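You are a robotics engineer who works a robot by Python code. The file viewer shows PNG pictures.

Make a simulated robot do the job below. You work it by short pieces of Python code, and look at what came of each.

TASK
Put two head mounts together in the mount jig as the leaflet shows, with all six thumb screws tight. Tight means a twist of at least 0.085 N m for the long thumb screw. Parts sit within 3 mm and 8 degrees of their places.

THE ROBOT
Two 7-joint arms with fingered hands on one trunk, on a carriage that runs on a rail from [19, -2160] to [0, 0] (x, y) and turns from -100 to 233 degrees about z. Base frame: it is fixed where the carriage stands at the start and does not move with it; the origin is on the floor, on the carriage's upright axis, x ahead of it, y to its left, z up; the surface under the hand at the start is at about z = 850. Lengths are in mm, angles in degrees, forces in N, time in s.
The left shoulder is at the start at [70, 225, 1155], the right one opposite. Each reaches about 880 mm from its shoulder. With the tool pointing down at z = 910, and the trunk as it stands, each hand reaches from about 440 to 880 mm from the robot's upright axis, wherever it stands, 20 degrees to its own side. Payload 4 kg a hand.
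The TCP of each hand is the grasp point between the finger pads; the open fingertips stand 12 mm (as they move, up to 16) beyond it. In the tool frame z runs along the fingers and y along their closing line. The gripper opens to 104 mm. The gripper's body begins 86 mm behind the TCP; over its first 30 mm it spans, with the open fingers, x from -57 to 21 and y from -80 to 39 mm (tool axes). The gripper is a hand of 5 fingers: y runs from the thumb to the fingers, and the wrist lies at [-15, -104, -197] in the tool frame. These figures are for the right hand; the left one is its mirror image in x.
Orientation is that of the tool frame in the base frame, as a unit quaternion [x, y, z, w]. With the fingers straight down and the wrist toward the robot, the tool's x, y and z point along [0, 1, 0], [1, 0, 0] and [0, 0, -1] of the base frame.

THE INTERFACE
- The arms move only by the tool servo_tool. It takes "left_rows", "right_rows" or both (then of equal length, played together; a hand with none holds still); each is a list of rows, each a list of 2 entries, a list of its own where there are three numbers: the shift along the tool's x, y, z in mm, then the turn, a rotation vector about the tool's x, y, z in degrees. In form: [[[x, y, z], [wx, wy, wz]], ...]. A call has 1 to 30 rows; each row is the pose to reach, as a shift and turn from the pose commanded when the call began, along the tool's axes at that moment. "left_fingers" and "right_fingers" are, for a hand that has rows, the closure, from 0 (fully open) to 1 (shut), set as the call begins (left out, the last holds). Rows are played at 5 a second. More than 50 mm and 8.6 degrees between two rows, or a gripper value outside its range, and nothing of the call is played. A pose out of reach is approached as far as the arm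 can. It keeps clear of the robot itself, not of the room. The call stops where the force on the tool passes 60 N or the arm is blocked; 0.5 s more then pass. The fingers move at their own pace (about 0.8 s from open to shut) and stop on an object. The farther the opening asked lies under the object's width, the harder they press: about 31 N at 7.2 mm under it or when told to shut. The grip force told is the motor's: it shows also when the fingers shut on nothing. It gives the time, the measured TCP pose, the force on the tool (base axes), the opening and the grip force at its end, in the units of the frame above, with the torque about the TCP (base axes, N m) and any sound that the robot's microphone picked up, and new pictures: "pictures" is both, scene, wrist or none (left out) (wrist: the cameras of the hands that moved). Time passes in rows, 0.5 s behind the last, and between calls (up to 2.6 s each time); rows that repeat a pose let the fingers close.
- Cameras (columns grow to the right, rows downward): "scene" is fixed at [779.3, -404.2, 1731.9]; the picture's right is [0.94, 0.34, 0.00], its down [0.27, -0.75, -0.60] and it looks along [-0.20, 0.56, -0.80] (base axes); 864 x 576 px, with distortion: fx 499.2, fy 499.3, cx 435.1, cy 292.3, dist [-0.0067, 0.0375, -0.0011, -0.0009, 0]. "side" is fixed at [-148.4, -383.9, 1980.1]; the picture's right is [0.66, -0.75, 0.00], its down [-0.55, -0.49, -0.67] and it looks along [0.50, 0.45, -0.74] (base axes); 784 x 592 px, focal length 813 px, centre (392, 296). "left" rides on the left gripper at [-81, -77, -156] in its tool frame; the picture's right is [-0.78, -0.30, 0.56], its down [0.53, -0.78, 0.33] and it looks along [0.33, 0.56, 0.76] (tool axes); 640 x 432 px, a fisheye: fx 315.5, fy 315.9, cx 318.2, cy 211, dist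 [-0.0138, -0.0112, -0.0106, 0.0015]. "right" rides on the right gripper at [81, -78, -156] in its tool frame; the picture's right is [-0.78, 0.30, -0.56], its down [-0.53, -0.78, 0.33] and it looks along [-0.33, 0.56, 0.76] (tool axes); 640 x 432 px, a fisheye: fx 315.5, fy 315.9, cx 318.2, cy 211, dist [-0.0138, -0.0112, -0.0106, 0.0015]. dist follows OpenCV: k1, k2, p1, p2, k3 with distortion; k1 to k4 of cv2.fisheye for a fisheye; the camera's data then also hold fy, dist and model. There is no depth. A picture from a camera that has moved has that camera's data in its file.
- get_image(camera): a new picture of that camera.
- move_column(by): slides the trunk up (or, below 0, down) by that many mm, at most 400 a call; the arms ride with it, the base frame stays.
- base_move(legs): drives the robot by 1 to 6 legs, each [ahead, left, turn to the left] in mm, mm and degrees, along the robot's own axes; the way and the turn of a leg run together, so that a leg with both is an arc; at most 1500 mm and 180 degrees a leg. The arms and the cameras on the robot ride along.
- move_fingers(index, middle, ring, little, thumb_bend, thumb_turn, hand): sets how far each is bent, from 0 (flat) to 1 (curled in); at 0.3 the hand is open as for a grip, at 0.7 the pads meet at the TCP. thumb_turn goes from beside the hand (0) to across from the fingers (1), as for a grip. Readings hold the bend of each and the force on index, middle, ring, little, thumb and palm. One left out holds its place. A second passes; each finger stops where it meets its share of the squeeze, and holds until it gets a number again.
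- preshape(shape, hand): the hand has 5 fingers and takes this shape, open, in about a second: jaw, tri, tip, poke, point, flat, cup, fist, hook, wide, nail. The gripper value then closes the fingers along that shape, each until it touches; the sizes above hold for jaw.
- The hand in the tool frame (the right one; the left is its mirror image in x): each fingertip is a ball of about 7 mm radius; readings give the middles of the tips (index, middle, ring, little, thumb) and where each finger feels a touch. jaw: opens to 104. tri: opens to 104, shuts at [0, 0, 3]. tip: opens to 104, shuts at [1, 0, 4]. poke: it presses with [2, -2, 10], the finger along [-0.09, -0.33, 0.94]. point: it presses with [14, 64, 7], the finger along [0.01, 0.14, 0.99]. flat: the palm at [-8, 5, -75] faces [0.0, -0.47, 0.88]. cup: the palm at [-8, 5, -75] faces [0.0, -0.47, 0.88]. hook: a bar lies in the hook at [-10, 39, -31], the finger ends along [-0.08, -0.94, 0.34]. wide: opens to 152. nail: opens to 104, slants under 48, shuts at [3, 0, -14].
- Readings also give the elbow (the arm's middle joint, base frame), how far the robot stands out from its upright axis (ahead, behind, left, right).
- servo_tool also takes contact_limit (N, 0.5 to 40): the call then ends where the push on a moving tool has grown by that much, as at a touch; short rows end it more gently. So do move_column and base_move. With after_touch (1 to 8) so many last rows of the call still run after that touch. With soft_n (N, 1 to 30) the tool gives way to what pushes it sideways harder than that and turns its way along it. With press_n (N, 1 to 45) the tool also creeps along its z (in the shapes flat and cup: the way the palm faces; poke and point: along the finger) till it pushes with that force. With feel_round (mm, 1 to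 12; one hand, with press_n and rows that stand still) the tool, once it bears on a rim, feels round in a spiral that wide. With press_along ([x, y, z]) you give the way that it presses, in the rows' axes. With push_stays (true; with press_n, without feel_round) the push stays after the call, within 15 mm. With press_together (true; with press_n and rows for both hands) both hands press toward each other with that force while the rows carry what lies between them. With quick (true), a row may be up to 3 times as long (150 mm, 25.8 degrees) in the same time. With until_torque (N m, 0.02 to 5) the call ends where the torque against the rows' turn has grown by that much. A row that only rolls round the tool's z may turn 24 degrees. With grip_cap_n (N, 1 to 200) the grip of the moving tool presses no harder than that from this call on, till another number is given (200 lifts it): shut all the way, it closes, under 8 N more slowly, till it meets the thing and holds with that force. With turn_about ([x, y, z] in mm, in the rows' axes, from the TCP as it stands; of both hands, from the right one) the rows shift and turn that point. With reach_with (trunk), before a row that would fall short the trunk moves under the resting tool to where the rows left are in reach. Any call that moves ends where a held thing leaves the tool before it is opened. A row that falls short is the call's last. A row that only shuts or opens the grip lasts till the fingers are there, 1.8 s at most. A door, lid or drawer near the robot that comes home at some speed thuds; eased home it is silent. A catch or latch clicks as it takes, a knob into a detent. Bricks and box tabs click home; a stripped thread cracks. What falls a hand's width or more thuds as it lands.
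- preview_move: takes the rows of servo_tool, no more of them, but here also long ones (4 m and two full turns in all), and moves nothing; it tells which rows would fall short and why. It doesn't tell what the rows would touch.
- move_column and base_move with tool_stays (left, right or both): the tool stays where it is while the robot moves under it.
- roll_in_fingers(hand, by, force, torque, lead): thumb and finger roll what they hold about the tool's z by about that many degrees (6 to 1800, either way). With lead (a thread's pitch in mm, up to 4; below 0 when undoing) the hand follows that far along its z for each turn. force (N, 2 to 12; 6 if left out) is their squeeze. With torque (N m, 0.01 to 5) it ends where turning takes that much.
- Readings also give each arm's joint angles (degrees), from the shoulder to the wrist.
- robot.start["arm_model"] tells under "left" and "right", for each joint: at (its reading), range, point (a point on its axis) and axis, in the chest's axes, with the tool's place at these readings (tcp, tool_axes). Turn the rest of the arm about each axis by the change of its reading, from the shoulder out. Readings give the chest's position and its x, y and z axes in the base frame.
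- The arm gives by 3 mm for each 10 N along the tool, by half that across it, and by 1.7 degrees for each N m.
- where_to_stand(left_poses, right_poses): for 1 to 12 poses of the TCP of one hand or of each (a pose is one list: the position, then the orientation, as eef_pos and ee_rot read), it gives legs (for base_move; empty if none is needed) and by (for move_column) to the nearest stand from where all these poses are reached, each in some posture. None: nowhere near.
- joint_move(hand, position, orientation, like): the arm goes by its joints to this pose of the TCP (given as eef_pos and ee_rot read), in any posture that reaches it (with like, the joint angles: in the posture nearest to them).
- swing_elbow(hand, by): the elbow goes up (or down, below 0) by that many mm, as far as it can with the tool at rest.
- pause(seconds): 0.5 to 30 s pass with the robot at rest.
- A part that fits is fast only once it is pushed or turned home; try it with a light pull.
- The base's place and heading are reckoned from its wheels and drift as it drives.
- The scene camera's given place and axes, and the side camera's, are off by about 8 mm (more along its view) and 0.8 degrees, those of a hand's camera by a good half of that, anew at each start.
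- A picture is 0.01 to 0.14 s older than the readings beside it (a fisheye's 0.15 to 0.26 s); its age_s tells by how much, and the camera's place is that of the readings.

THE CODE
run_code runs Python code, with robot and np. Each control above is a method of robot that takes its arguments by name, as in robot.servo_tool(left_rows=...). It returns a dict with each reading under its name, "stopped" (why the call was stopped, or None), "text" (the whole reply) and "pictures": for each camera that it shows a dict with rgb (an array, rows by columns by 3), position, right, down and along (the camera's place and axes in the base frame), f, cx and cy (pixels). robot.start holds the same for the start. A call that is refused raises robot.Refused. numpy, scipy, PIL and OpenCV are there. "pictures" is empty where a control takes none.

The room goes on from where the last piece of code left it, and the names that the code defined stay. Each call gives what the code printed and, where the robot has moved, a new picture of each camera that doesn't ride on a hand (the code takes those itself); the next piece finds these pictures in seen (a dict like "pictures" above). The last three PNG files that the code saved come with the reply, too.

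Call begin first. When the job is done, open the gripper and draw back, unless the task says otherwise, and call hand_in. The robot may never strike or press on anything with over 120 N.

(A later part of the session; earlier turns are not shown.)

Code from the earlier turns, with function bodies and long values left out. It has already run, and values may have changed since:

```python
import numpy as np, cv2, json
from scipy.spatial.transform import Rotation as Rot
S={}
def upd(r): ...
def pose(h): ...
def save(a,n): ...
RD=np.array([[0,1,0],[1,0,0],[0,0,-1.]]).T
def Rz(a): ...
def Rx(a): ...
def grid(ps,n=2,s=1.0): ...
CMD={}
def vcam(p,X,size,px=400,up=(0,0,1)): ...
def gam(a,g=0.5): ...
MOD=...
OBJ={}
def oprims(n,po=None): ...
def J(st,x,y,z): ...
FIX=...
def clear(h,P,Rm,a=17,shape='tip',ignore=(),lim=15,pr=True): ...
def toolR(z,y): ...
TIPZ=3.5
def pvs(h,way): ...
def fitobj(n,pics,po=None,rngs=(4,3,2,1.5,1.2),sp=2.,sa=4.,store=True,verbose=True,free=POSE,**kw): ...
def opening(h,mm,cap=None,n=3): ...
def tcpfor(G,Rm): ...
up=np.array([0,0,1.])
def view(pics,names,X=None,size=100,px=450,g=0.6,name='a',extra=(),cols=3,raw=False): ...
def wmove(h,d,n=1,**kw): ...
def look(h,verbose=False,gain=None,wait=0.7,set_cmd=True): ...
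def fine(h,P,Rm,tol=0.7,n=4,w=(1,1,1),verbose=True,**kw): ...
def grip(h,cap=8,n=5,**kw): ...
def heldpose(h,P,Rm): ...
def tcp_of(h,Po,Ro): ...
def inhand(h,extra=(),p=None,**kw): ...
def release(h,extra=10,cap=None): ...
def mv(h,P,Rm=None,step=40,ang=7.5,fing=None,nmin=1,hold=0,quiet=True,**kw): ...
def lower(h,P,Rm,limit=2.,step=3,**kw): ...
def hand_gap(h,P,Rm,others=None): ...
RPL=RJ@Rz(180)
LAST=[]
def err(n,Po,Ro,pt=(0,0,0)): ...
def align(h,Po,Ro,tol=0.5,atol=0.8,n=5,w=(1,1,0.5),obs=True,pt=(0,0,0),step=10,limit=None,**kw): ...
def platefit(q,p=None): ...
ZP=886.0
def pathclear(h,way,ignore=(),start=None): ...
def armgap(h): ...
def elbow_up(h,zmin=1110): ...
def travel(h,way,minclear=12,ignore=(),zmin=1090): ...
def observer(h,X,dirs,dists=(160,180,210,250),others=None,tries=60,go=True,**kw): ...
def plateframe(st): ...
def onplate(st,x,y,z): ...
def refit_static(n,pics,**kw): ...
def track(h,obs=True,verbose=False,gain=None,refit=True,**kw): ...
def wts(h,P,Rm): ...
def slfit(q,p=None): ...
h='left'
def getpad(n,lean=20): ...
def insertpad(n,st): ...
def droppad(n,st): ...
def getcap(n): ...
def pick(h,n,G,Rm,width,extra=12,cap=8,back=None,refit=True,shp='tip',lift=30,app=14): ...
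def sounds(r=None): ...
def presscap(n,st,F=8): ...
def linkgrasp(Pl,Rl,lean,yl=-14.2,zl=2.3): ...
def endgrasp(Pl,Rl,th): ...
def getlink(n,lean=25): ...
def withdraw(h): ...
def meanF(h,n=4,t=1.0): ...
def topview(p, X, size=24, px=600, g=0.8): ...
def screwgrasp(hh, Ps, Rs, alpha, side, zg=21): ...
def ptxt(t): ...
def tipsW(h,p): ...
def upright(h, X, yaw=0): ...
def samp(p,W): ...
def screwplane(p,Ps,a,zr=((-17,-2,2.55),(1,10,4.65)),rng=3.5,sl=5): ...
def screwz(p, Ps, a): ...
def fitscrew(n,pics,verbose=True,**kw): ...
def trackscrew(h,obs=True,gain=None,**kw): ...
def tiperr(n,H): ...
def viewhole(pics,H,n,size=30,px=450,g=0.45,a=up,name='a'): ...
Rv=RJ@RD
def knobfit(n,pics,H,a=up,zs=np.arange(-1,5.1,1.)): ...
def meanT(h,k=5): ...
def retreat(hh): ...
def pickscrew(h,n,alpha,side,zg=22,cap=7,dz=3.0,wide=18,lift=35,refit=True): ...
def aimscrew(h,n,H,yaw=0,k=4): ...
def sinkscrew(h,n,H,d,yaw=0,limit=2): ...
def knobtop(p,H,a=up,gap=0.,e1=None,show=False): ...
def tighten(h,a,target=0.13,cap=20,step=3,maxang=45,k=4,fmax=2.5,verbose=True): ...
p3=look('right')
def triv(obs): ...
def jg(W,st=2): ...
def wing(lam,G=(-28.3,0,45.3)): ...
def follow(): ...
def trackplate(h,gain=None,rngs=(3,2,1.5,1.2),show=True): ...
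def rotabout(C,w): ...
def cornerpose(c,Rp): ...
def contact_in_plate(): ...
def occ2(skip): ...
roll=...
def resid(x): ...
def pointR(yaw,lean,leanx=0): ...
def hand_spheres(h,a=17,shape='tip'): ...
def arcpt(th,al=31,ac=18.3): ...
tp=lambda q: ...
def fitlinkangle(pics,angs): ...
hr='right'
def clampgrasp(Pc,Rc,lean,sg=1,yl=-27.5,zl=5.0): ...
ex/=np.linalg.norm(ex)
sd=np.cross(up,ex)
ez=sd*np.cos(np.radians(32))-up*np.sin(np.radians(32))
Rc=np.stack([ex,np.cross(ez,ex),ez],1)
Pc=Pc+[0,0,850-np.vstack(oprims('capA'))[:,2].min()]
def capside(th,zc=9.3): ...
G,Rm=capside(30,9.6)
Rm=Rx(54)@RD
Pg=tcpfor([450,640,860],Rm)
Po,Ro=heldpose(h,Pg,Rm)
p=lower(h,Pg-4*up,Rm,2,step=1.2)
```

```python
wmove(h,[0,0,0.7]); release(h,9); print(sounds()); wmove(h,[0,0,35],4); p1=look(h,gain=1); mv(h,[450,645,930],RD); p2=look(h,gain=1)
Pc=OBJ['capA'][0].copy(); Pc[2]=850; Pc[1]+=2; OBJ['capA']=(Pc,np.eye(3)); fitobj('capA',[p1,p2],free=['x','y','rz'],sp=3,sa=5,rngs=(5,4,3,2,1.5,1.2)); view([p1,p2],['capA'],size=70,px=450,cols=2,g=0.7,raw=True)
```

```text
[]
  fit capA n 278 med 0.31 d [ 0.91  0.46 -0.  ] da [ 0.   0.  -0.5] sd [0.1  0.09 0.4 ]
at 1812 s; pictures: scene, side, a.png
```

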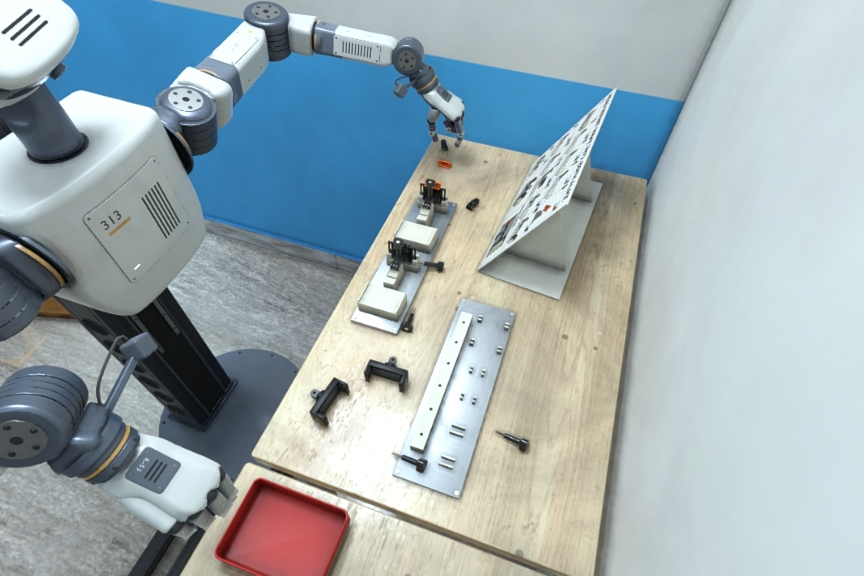

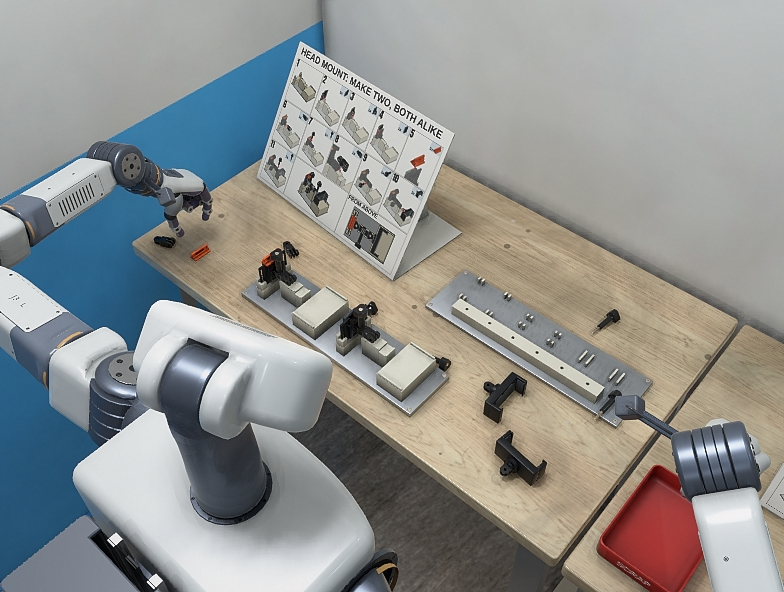

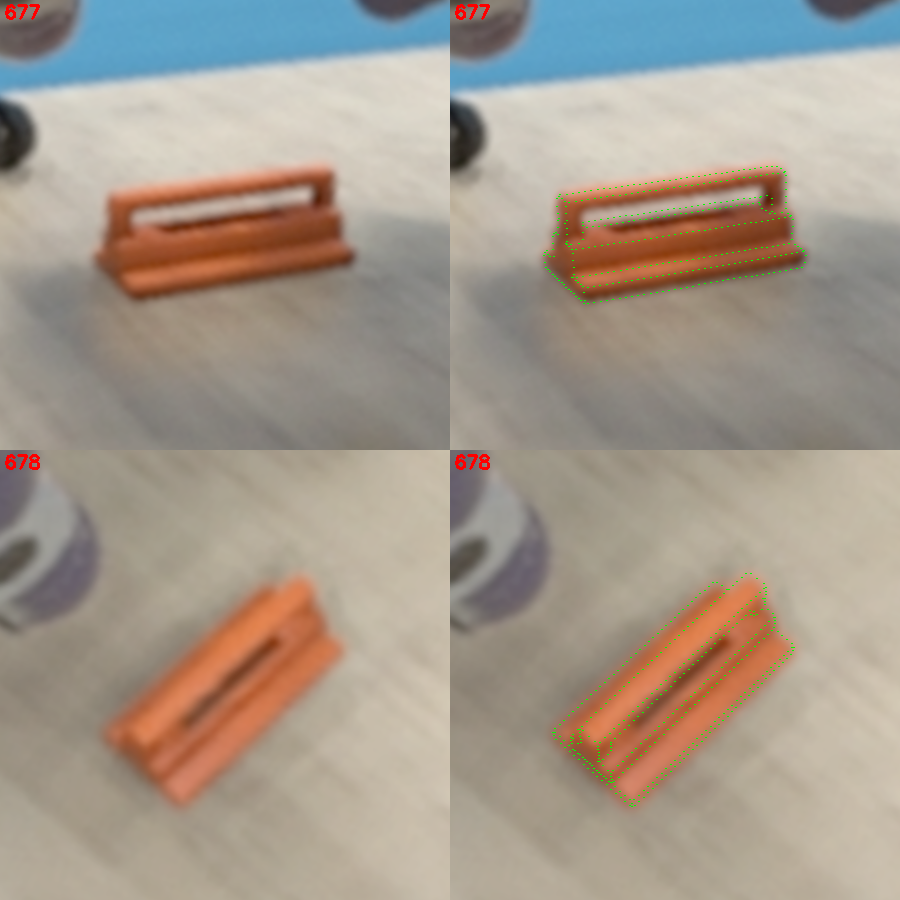

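```python
Pc,Rc=OBJ['capA']; G=Pc+[0,0,9.3]; Rm=toolR(-up,Rc[:,0]); p=pick(h,'capA',G,Rm,37.4,extra=11,cap=8,app=16,lift=35)
Ph,Rh=tcp_of(h,*onplate(2,0,12,70)); Plow,_=tcp_of(h,*onplate(2,0,0,48)); print(clear(h,Plow,Rh,24,ignore=['capA']))
travel(h,[(CMD[h][0]*[1,1,0]+[0,0,1040],CMD[h][1]),(Ph*[1,1,0]+[0,0,1040],Rh),(Ph+[0,0,5],Rh)],ignore=['capA']); look(h,gain=1)
X=onplate(2,0,0,55)[0]
way=observer('right',X,[[0.95,-0.3,0.3],[0.9,-0.45,0.3],[0.75,-0.6,0.3]],dists=(180,210,250,290),others=[CMD[h],(Plow,Rh)],tries=200)
track(h,verbose=True,rngs=(3,2,1.5,1.2),sa=4,occ=oprims('screw2')); fitobj('plateA',LAST,sp=.5,sa=1,rngs=(2,1.5,1.2),occ=occ2('plateA')); print(err('plateA',J(2,0,0,ZP),RPL),err('capA',*onplate(2,0,12,70)))
view(LAST,['capA','plateA','screw2'],size=90,px=500,cols=2,g=0.5,raw=True,X=X)
```

```text
clear [(1.5, 'table', 'indextip')]
  fine 2 e [ 0.45 -0.5  -0.32] ea [ 0.05  0.5  -0.27] nm 612
  fit capA n 294 med 0.31 d [ 0.02 -0.07 -0.  ] da [ 0.   0.  -0.2] sd [0.1  0.06 0.3 ]
  at grasp e [ 0.21 -0.34 -0.08]
  grip open 32.7 force 8.3 ff [7.3, 0.1, 0.0, 0.0, 7.4, 0.1] F [-0.5, -0.2, 0.4] tips [ 0.4 23.9  3.9] [ -0.2 -23.8   3. ] None
  fit capA n 131 med 0.12 d [ 0.68 -0.37  0.04] da [-3.2  1.6  1.1] sd [0.4  0.34 0.69 0.68 1.43 0.79]
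  open 33.0 [7.3, 0.0, 0.0, 0.0, 7.3, 0.0]
  clear [(-0.5, 'plateA', 'thumbtip'), (3.2, 'padB', 'indextip'), (6.8, 'sliderA', 'indextip'), (8.2, 'screw2', 'middle')]
[(-0.5, 'plateA', 'thumbtip'), (3.2, 'padB', 'indextip'), (6.8, 'sliderA', 'indextip'), (8.2, 'screw2', 'middle')]
  at [481. 271. 973.] elbow [191.2, 541.6, 1131.0] clear (18.9, 'screw2', 'indextip') arm (144, 'screw3')
  observer right try 10 dist 250 P [492. 110. 952.] z [-0.77  0.59 -0.23] y [-0.14 -0.52 -0.85] gap 121
  elbow [406.3, -165.7, 1130.3] (133, 'jig')
  fit capA n 244 med 0.28 d [-0.36 -0.41  0.53] da [ 1.2 -0.2 -0.4] sd [0.27 0.11 0.1  0.64 0.52 0.55]
  fit plateA n 291 med 0.23 d [ 0.47 -0.29  0.33] da [ 0.9  0.  -0.9] sd [0.16 0.1  0.13 0.22 0.32 0.32]
(array([ 0.236, -0.166,  0.299]), array([ 0.43 , -0.162, -0.356])) (array([-0.848,  2.79 ,  8.574]), array([ 0.205, -0.251,  0.117]))
at 1835 s; pictures: scene, side, a.png
```

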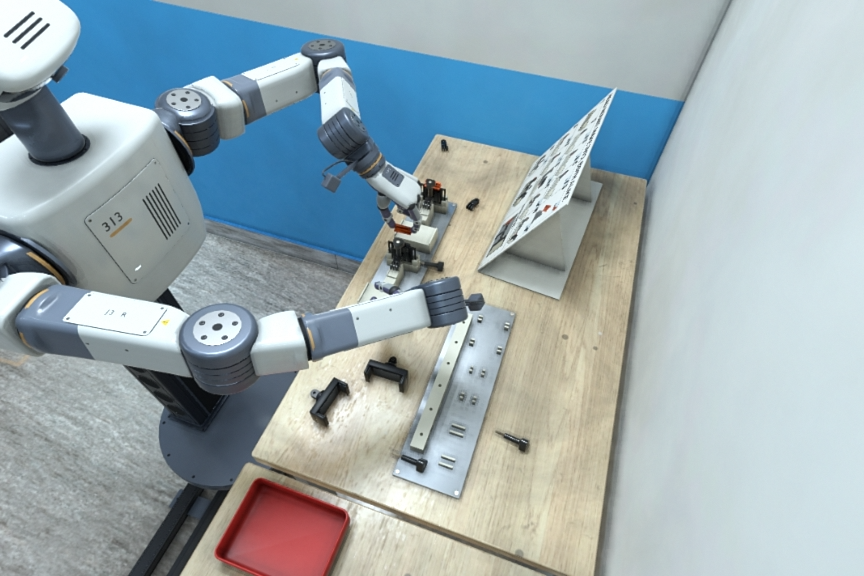

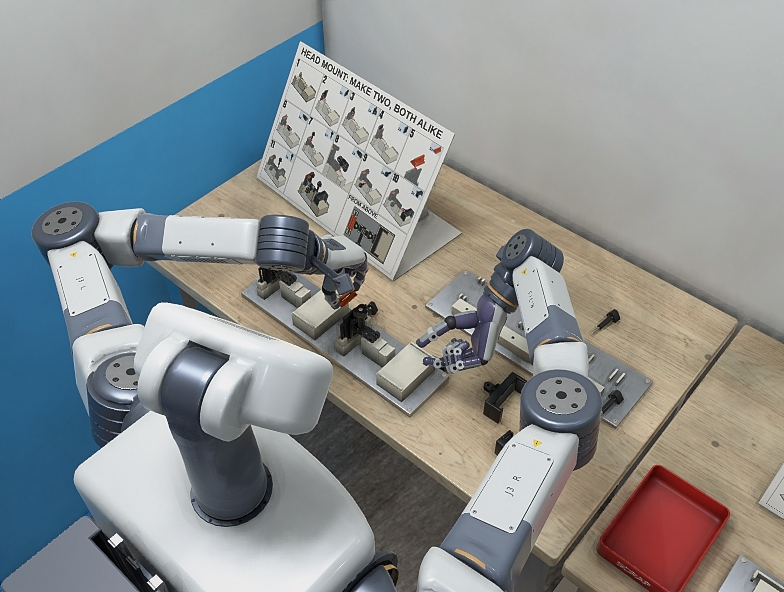

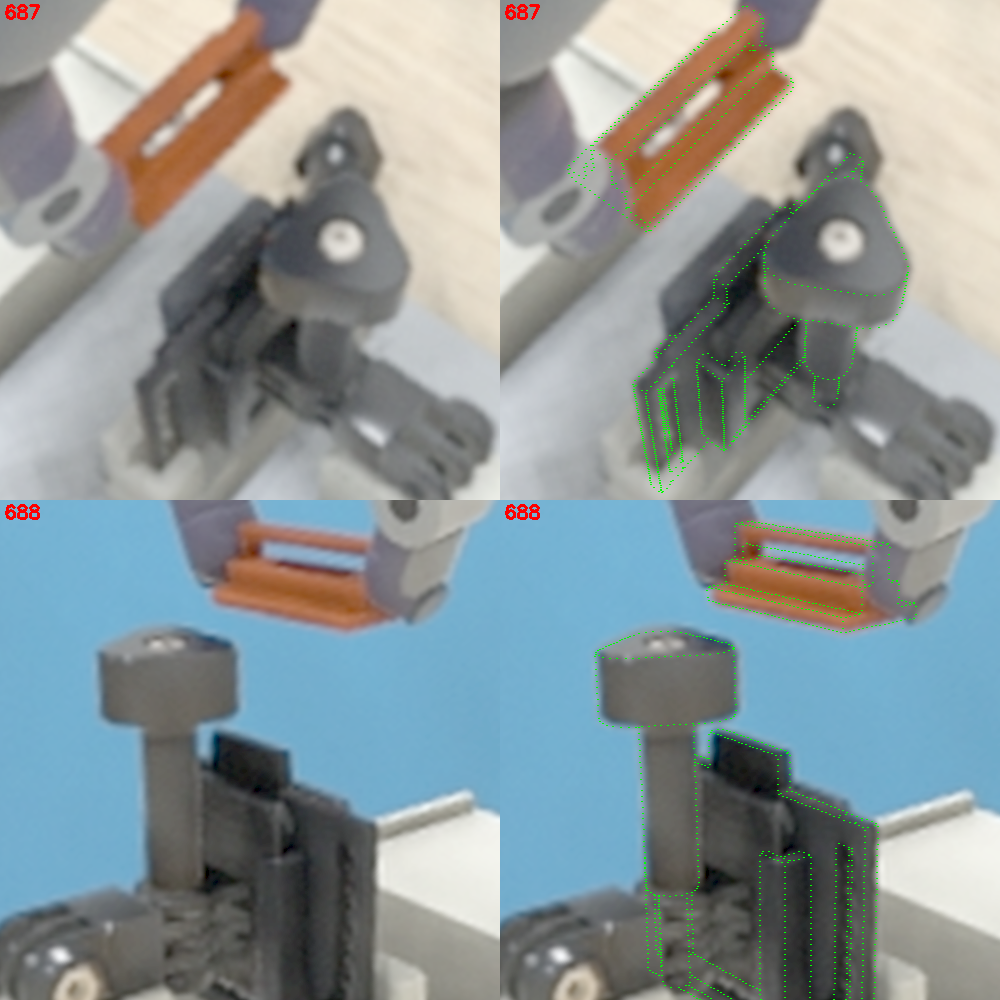

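```python
align(h,*onplate(2,0,7,66),tol=0.8,n=2,step=5,occ=oprims('screw2'))
align(h,*onplate(2,0,4,60),tol=0.8,n=1,step=2,refit=False,obs=False,limit=2)
align(h,*onplate(2,0,0,58.5),tol=0.35,n=4,step=1.5,refit=False,obs=False,limit=2)
ok=align(h,*onplate(2,0,0,53),n=1,step=1.0,refit=False,limit=2.5)
view(LAST,['capA','plateA'],size=70,px=500,cols=2,g=0.5,raw=True,X=onplate(2,0,0,54)[0])
```

```text
align 0 e [-0.76 -2.04  0.58] ea [ 0.4 -0.3 -1.8] F [0.7, -0.1, -0.3]
  align 1 e [ 0.1  -0.79 -0.7 ] ea [-1.2  0.3  0.8] F [0.4, 1.1, 0.0]
  align 0 e [-1.11 -0.27 -1.22] ea [-0.2  0.1  0.3] F [-0.2, -0.2, 0.2]
  align 0 e [ 0.26 -0.1   0.36] ea [ 0.3  0.2 -0.2] F [-0.2, -0.4, -0.1]
  align 0 e [ 0.03 -0.72 -0.05] ea [-0.2  0.  -0.2] F [-0.7, 0.7, 0.4]
at 1846 s; pictures: scene, side, a.png
```

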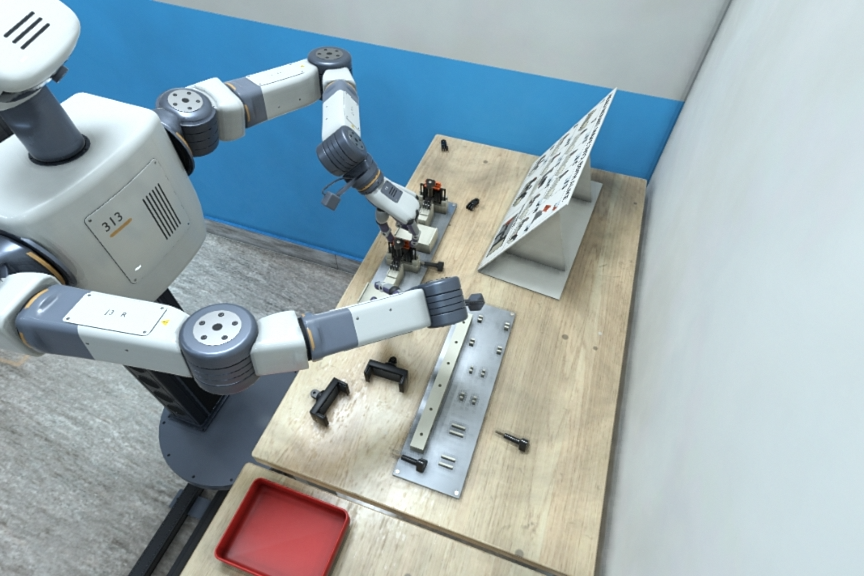

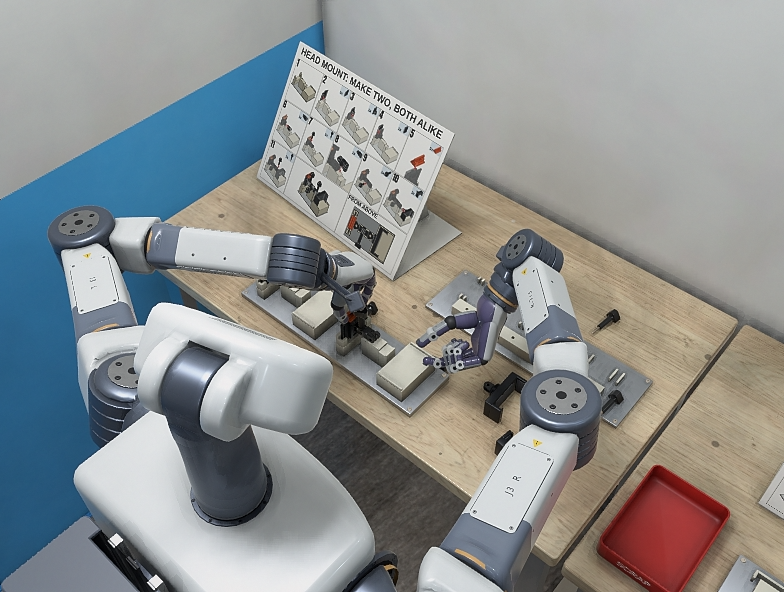

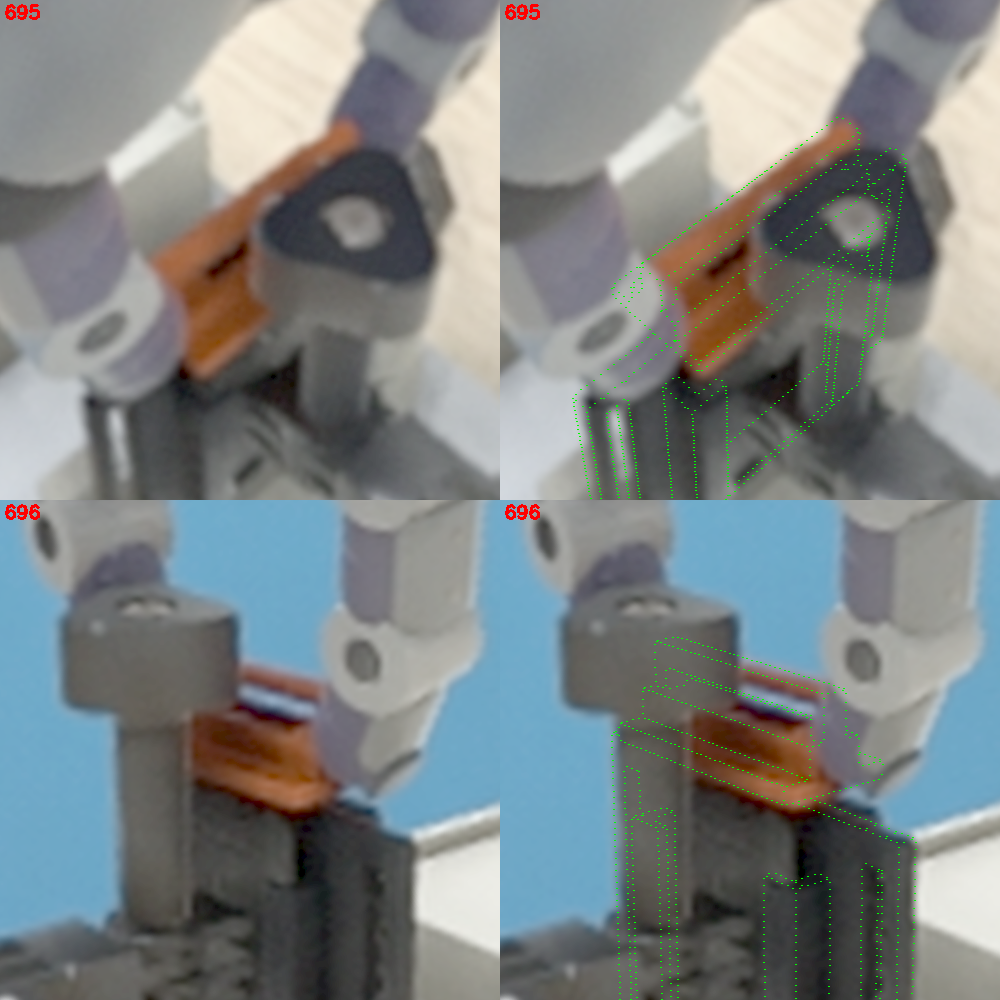

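```python
S.pop('heard',None); grip(h,14,n=4)
P2,R2=tcp_of(h,*onplate(2,0,0,46.5)); r=mv(h,P2,R2,step=0.7,contact_limit=8); print(sounds(r),S.get('heard'),S[h+'_touch']); track(h,refit=False,gain=1); print(err('capA',*onplate(2,0,0,49.5)))
view(LAST,['capA','plateA'],size=70,px=500,cols=2,g=0.5,raw=True,X=onplate(2,0,0,54)[0])
```

```text
grip open 30.3 force 13.8 ff [13.0, 0.0, 0.0, 0.0, 13.2, 0.0] F [-1.0, -0.4, 0.0] tips [ 0.5 22.8  4. ] [  0.  -24.    3.3] None
[] None [[-0.7, 19.4, 4.4], None, None, None, [-0.3, -21.1, 4.9]]
(array([-0.009, -1.036,  0.604]), array([-0.269,  0.066,  0.352]))
at 1850 s; pictures: scene, side, a.png
```

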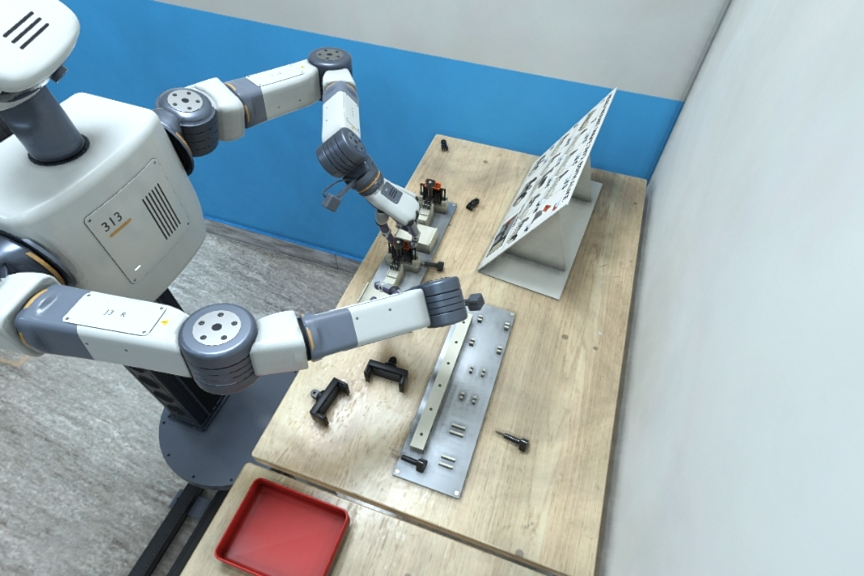

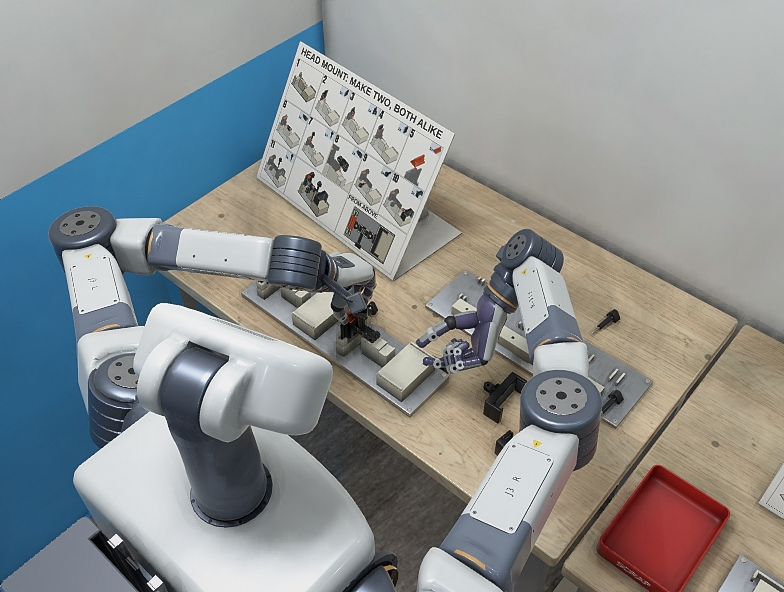

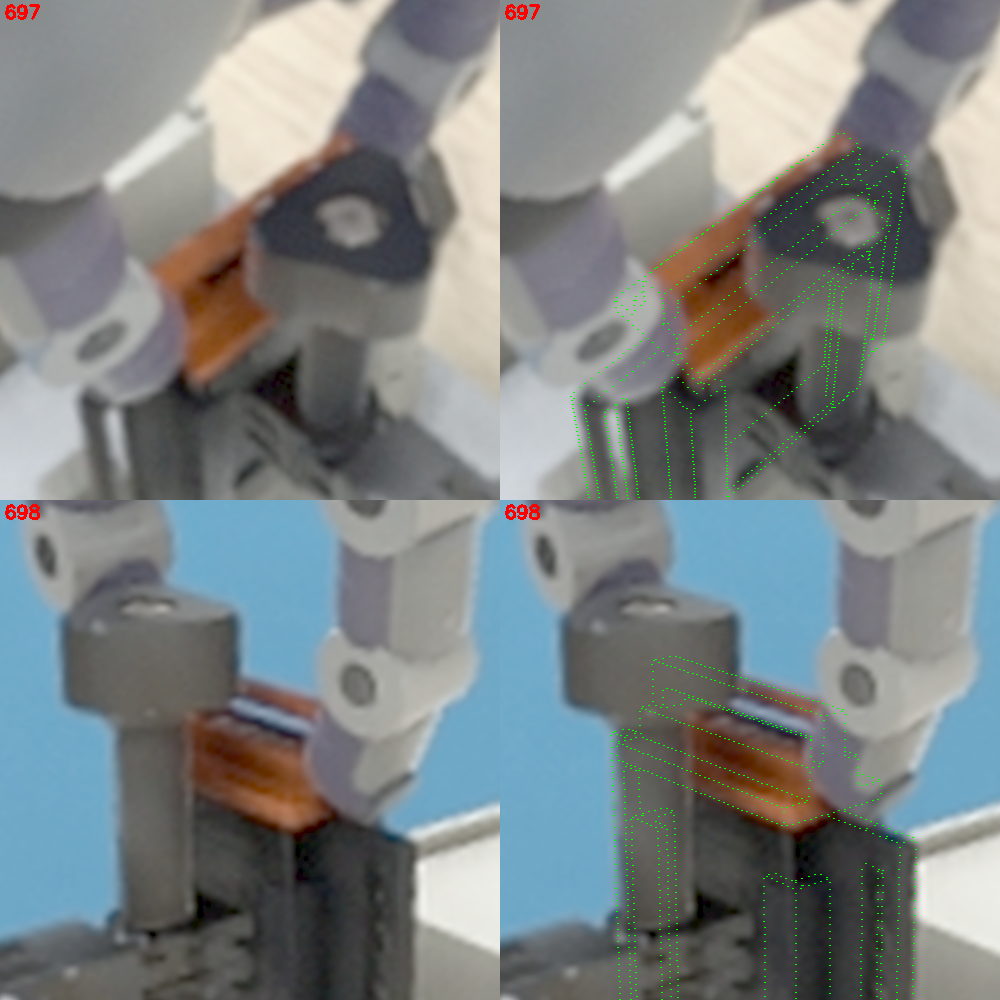

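```python
print(meanF(h,2,0.5)); wmove(h,[0,0,3.0],2); look(h,gain=1)
release(h,8); wmove(h,[0,0,10],3); wmove(h,[0,8,22],3); opening(h,8); pl=look(h,gain=1); pr_=look('right'); fitobj('capA',[pl,pr_],rngs=(2,1.5,1.2),sp=1,sa=2,occ=oprims('screw2')); print('before',err('capA',*onplate(2,0,0,49.5)))
Pc,Rc=OBJ['capA']; Rm=toolR(-up,Rc[:,0]); Pt=Pc+Rc@[0,1.6,13.7]+(7.3+TIPZ)*up; print(clear(h,Pt,Rm,11.5,lim=6))
fine(h,Pt+[0,1,14],Rm,tol=0.8,n=2,step=6); fine(h,Pt+4*up,Rm,tol=0.5,w=(0.5,1,0.3),step=3,contact_limit=2)
r=mv(h,Pt-6*up,Rm,step=0.7,contact_limit=8); print(sounds(r),S[h+'_touch']); p=look(h,gain=1); print('pressed to',p['Pt']-Pt,S[h+'_wrist_force'])
wmove(h,[0,1,25],3); opening(h,45); pl=look(h); pr_=look('right'); fitobj('capA',[pl,pr_],rngs=(2,1.5,1.2),sp=1,sa=2,occ=oprims('screw2')); fitobj('plateA',[pl,pr_],sp=.5,sa=1,rngs=(2,1.5,1.2),occ=occ2('plateA')); print('after',err('capA',*onplate(2,0,0,49.5)),err('plateA',J(2,0,0,ZP),RPL),S.get('heard'))
view([pl,pr_],['capA','plateA'],size=70,px=450,cols=2,g=0.6,raw=True,X=OBJ['capA'][0]+[0,0,-2])
```

```text
(array([-0.05, -0.65,  5.35]), array([0.35, 0.25, 0.35]))
  fit capA n 206 med 0.27 d [0.   1.06 0.44] da [-0.5  0.8  1. ] sd [0.14 0.16 0.2  0.77 0.88 0.59]
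before (array([-0.096, -0.046,  1.046]), array([-0.809,  0.899,  1.342]))
  clear [(-0.4, 'capA', 'indextip'), (3.8, 'screw2', 'thumbtip')]
[(-0.4, 'capA', 'indextip'), (3.8, 'screw2', 'thumbtip')]
  fine 1 e [-0.34 -0.23  0.04] ea [-0.    0.09 -0.23] nm 405
  fine 1 e [-0.04 -0.14  0.87] ea [0.02 0.13 0.27] nm 402
  [resync] err 7.9 mm 0.4 deg pos [482.1 260.4 963.2] F [0.6, -0.9, 0.4] T [-0.02, -0.01, -0.02] stopped in row 15 (left hand): the force on the tool changed by as much as was asked; the commanded 
['heard: snap'] [[-2.0, 13.6, 13.2], None, None, None, None]
pressed to [-0.072 -0.458  0.802] [0.6, -0.2, 2.2]
  fit capA n 204 med 0.20 d [-0.47  0.12  0.3 ] da [-0.1  1.   0.3] sd [0.15 0.15 0.21 0.8  0.88 0.55]
  fit plateA n 364 med 0.25 d [ 0.11  0.32 -0.12] da [ 0.6 -0.4 -0.6] sd [0.14 0.11 0.17 0.25 0.33 0.31]
after (array([-0.646, -0.033,  1.465]), array([-1.516,  2.256,  2.244])) (array([0.551, 0.447, 0.19 ]), array([ 1.035, -0.555, -0.907])) snap
at 1872 s; pictures: scene, side, a.png
```

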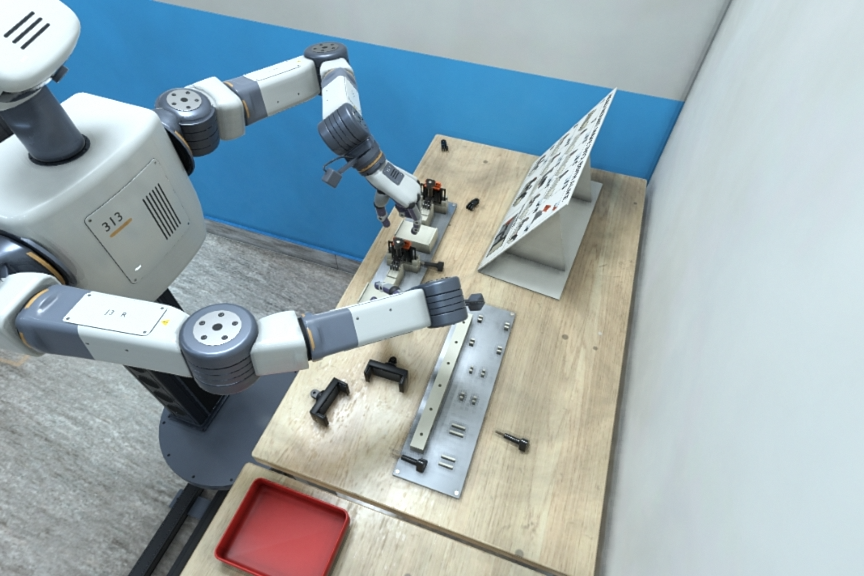

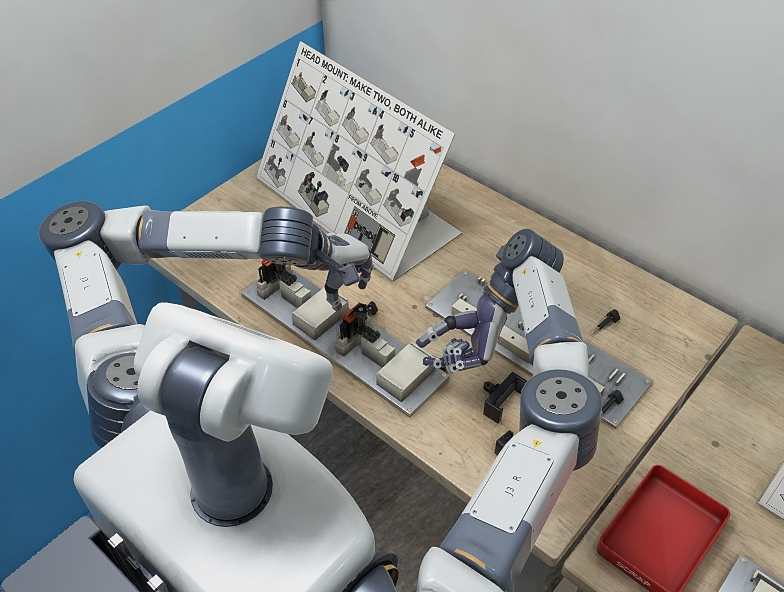

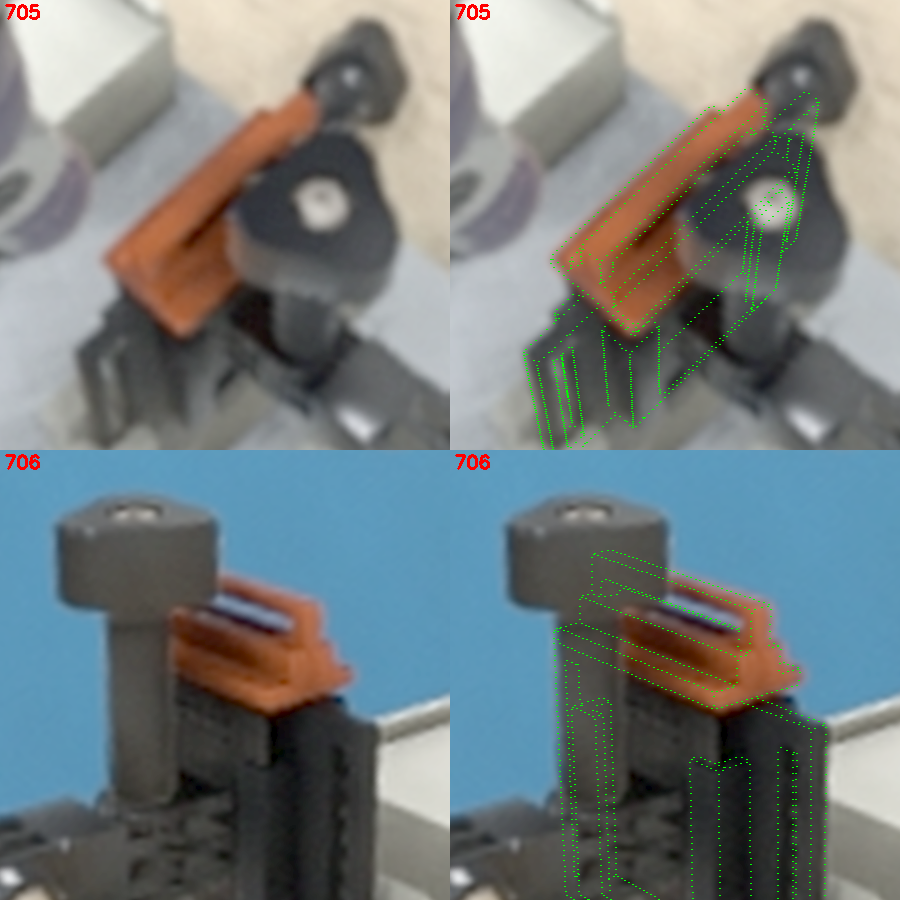

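```python
n='screw2'; HOLE=J(2,-0.1,-16.8,919.3); opening(h,34)
K=HOLE+[0,-1.3,39.5]; Pg=tcpfor(K,Rv); fine(h,Pg+[0,0,22],Rv,tol=1,n=2,step=10); p0=look(h); Kc,l0=knobtop(p0,HOLE,gap=0.3)
fine(h,Pg+8*up,Rv,tol=0.8,n=2,step=10); p=fine(h,Pg,Rv,tol=0.7,n=3,step=3,contact_limit=3)
r=roll(h,240,force=5,torque=0.06); p=look(h,gain=1); p3=look('right'); knobfit(n,[p,p3],HOLE); Kc,l1=knobtop(p,HOLE,gap=0.2)
K=HOLE+[0,0,43.2]; save(grid([topview(p0,K,40,450,0.5),topview(p,K,40,450,0.5),gam(vcam(p3,HOLE+[0,0,15],90,450)['rgb'],0.5)],3),'a')
```

```text
fine 2 e [0.29 0.36 0.46] ea [ 0.07 -0.06  0.18] nm 418
  knobtop centre [ 0.2 -1.4] lobe 27.0 r0 10.2 sc 0.144
  fine 2 e [0.29 0.26 0.06] ea [ 0.07 -0.06  0.16] nm 425
  fine 2 e [0.15 0.15 0.3 ] ea [ 0.07 -0.08 -0.33] nm 425
Traceback (most recent call last):
  File "code187", line 4, in <module>
    r=roll(h,240,force=5,torque=0.06); p=look(h,gain=1); p3=look('right'); knobfit(n,[p,p3],HOLE); Kc,l1=knobtop(p,HOLE,gap=0.2)
TypeError: 'int' object is not callable
at 1882 s; pictures: scene, side
```

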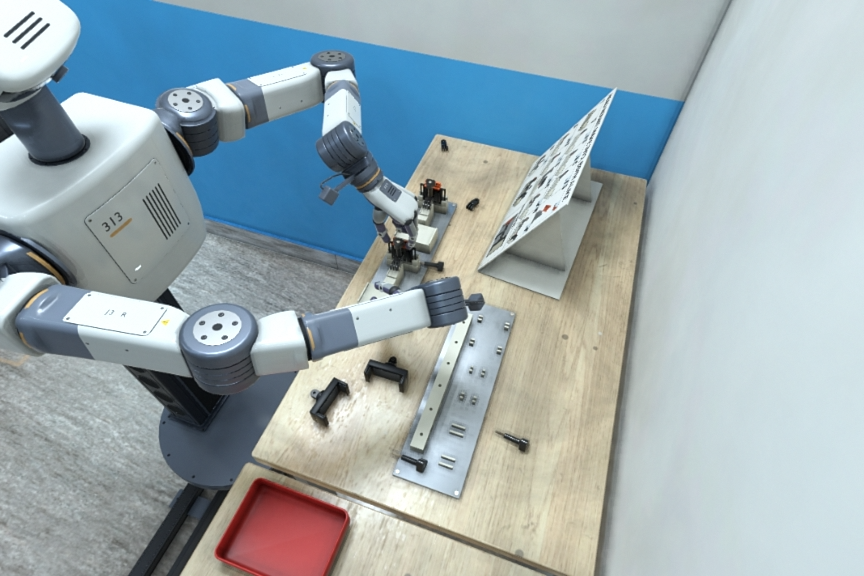

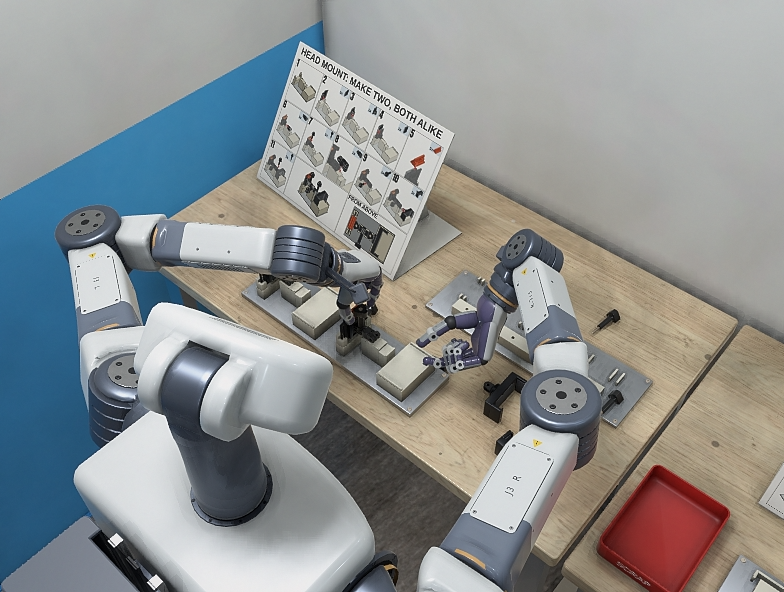

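```python
import inspect
print({k:(np.round(v[0],1),np.round(Rot.from_matrix(v[1]).as_rotvec(degrees=True),0)) for k,v in OBJ.items()})
print(MOD.keys(),FIX.keys())
```

```text
{'plateA': (array([483.2, 259.6, 886.2]), array([ -1.,  -2., 180.])), 'plateB': (array([480.6, 458.9, 886.1]), array([   0.,    0., -179.])), 'sliderA': (array([482.4, 257.1, 895.4]), array([-0., -0.,  1.])), 'sliderB': (array([480.8, 455.9, 895.8]), array([-0., -0., -0.])), 'padA': (array([480.9, 461.5, 891.1]), array([ 1., -0.,  0.])), 'padB': (array([482.3, 260.6, 891.3]), array([-0., -0.,  1.])), 'capA': (array([482. , 258.6, 937.1]), array([-0.,  2.,  2.])), 'capB': (array([480.5, 458.4, 936.2]), array([-3., -1., -0.])), 'clampA': (array([555.3,  24.4, 869.7]), array([-1., -1.,  1.])), 'clampB': (array([445.8, -90.6, 867.5]), array([-1., -0., 83.])), 'link0': (array([480.7, 441.9, 911.8]), array([0., 0., 1.])), 'link1': (array([573.6, 528.5, 857.6]), array([  1.,   1., -18.])), 'link2': (array([482.8, 242.1, 911.4]), array([-1.,  1., -1.])), 'link3': (array([415.3, 730. , 857.2]), array([-0.,  1., 24.])), 'screw0': (array([524.9, 279.6, 868.8]), array([-131.,  -22., -104.])), 'screw1': (array([547.3, 148.6, 854.1]), array([ 67., -60.,  76.])), 'screw2': (array([483.3, 240.8, 919.8]), array([-0., -2., 29.])), 'screw3': (array([481. , 442.2, 919.3]), array([-1., -0., 52.])), 'screw4': (array([ 642.6, -142.8,  862.3]), array([115.,  -4., 134.])), 'screw5': (array([800.3, -41.3, 854. ]), array([113., -10., 131.]))}
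dict_keys(['plate', 'slider', 'pad', 'link', 'cap', 'clamp', 'screw']) dict_keys(['table', 'jig', 'rack', 'leaflet', 'wall', 'leaf2', 'tray'])
at 1882 s; pictures: none, as the robot has not moved
```

```python
def rollf(h,by,force=5,torque=0.06,lead=0.8):
    kw=dict(hand=h,by=by,force=force)
    if torque: kw['torque']=torque
    if lead: kw['lead']=lead
    r=upd(robot.roll_in_fingers(**kw)); print(r['text'][:900]); CMD[h]=pose(h); return r
print(S['left_opening'],S['left_shape'],CMD['left'][0]-HOLE)
p=look(h,gain=1); pr_=look(hr); print(p['Pt']-HOLE, tipsW(h,p)-HOLE)
view([p,pr_],['screw2'],X=HOLE+[0,0,25],size=90,px=450,raw=True,cols=2)
```

```text
32.5 tip [ 0.076 -1.225 43.152]
[-0.701 -1.445 43.284] [[ 23.803  -1.376  39.111]
 [-25.598  -1.708  40.556]]
at 1883 s; pictures: scene, side, a.png
```

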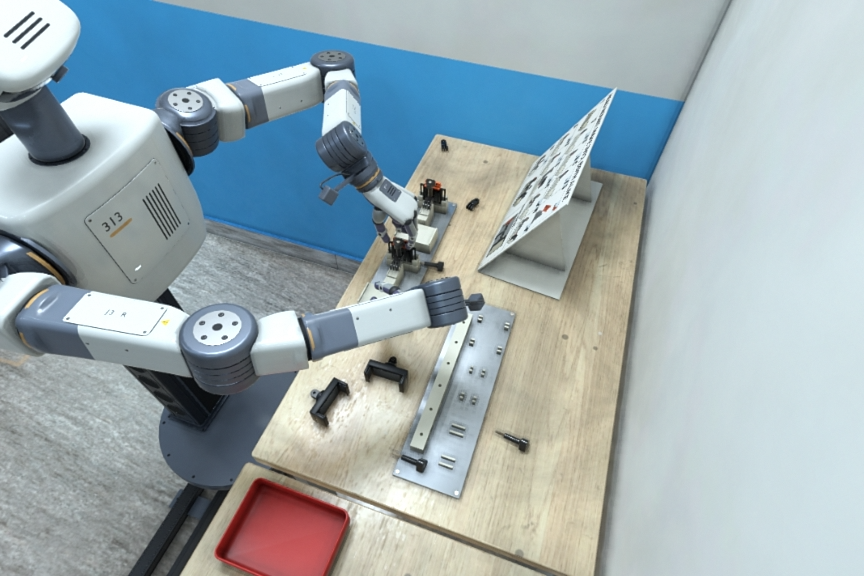

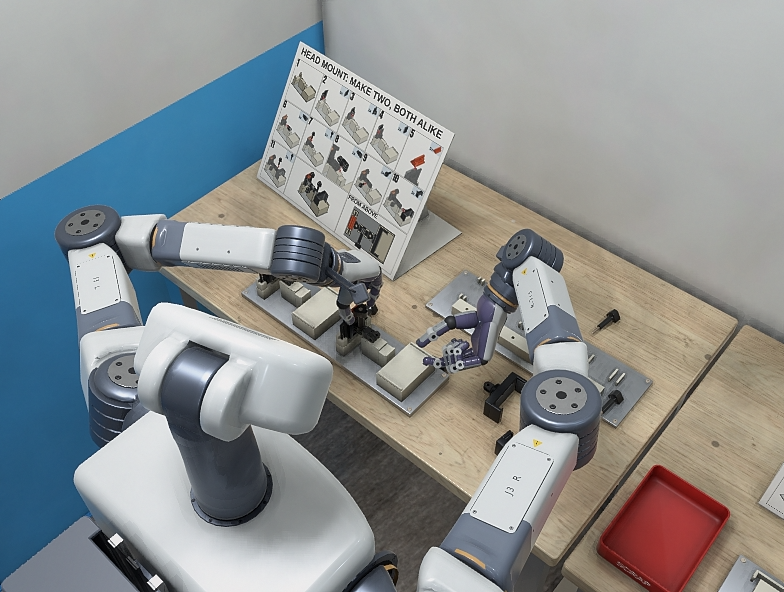

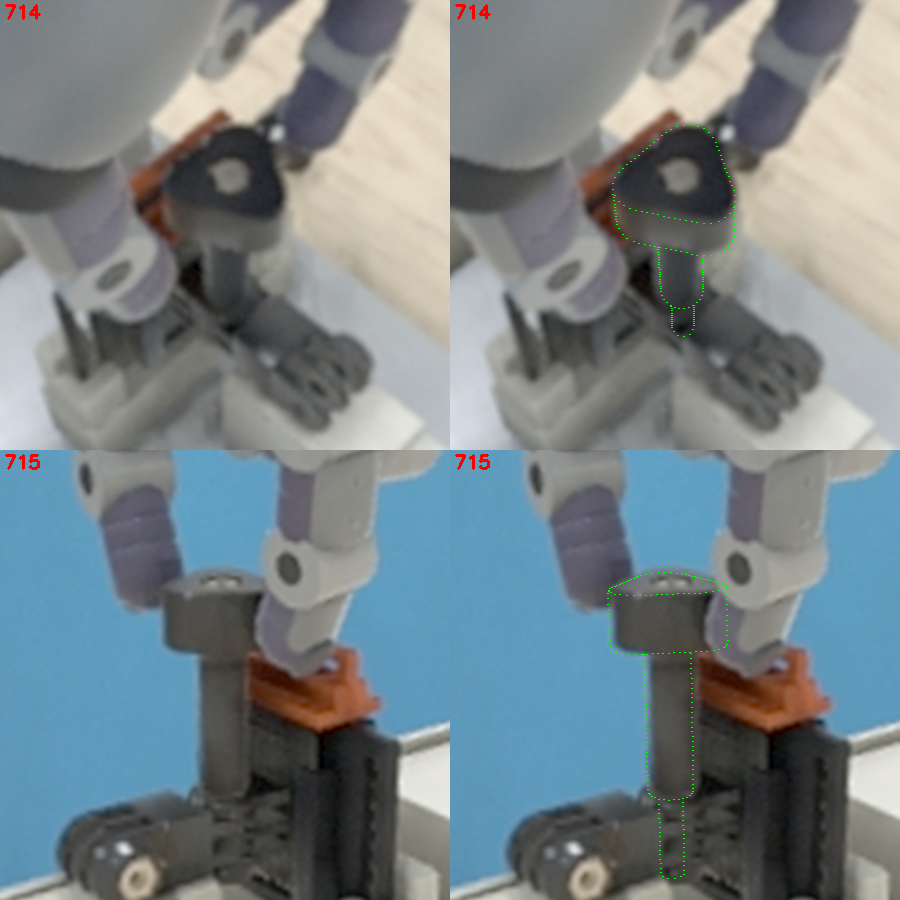

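```python
p=fine(h,HOLE+[0.9,-1.3,43.2],Rv,tol=0.6,n=3); print(tipsW(h,p)-HOLE)
r=rollf(h,360,5,0.06)
p=look(h,gain=1); pr_=look(hr); print(p['Pt']-HOLE, tipsW(h,p)-HOLE)
K,la=knobtop(p,HOLE)
view([p,pr_],['screw2'],X=HOLE+[0,0,25],size=90,px=450,raw=True,cols=2)
```

```text
fine 3 e [0.07 0.1  0.04] ea [-0.26  0.14 -0.13] nm 421
[[ 25.455  -1.068  38.981]
 [-23.939  -1.574  40.605]]
time: 1913.6
left_eef_pos: [483.5, 241.4, 962.1]
left_ee_rot: [0.705, 0.71, -0.002, 0.0]
left_wrist_force: [0.4, -0.1, -0.5]
left_mean force: [0.02, 0.02, 0.16]
left_wrist_torque: [-0.02, 0.0, -0.01]
left_opening: 23.2
left_grip_force: 0.2
left_shape: tip
left_bend: [0.59, 0.92, 0.94, 0.95, 0.6, 1.0]
left_finger forces: [0.0, 0.0, 0.1, 0.0, 0.0, 0.0]
left_fingertips: [[-0.9, 19.8, 5.9], [8.4, -3.1, -46.4], [24.4, -7.2, -53.5], [36.0, -7.7, -61.0], [0.0, -23.1, 2.8]]
left_joint angles: [72.3, 66.6, -69.2, 130.9, 54.9, -80.9, 63.8]
left_elbow: [217.2, 529.0, 1116.0]
right_eef_pos: [492.6, 107.7, 952.0]
right_ee_rot: [0.769, 0.158, -0.404, -0.469]
right_wrist_force: [0.4, 0.0, -0.6]
right_mean force: [-0.05, -0.02, -0.12]
right_wrist_torque: [0.0, 0.02, -0.02]
right_opening: 18.1
right_grip_force: 0.0
right_shape: tip
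right_bend: [0.63, 0.93, 0.95, 0.96, 0.63, 1.0]
right_finger forces: [0.1
[ 0.754 -0.839 42.241] [[ 21.337   0.068  37.286]
 [-21.253  -0.793  39.594]]
  knobtop centre [-0.8 -1.8] lobe 28.0 r0 10.2 sc 0.137
at 1915 s; pictures: scene, side, a.png
```

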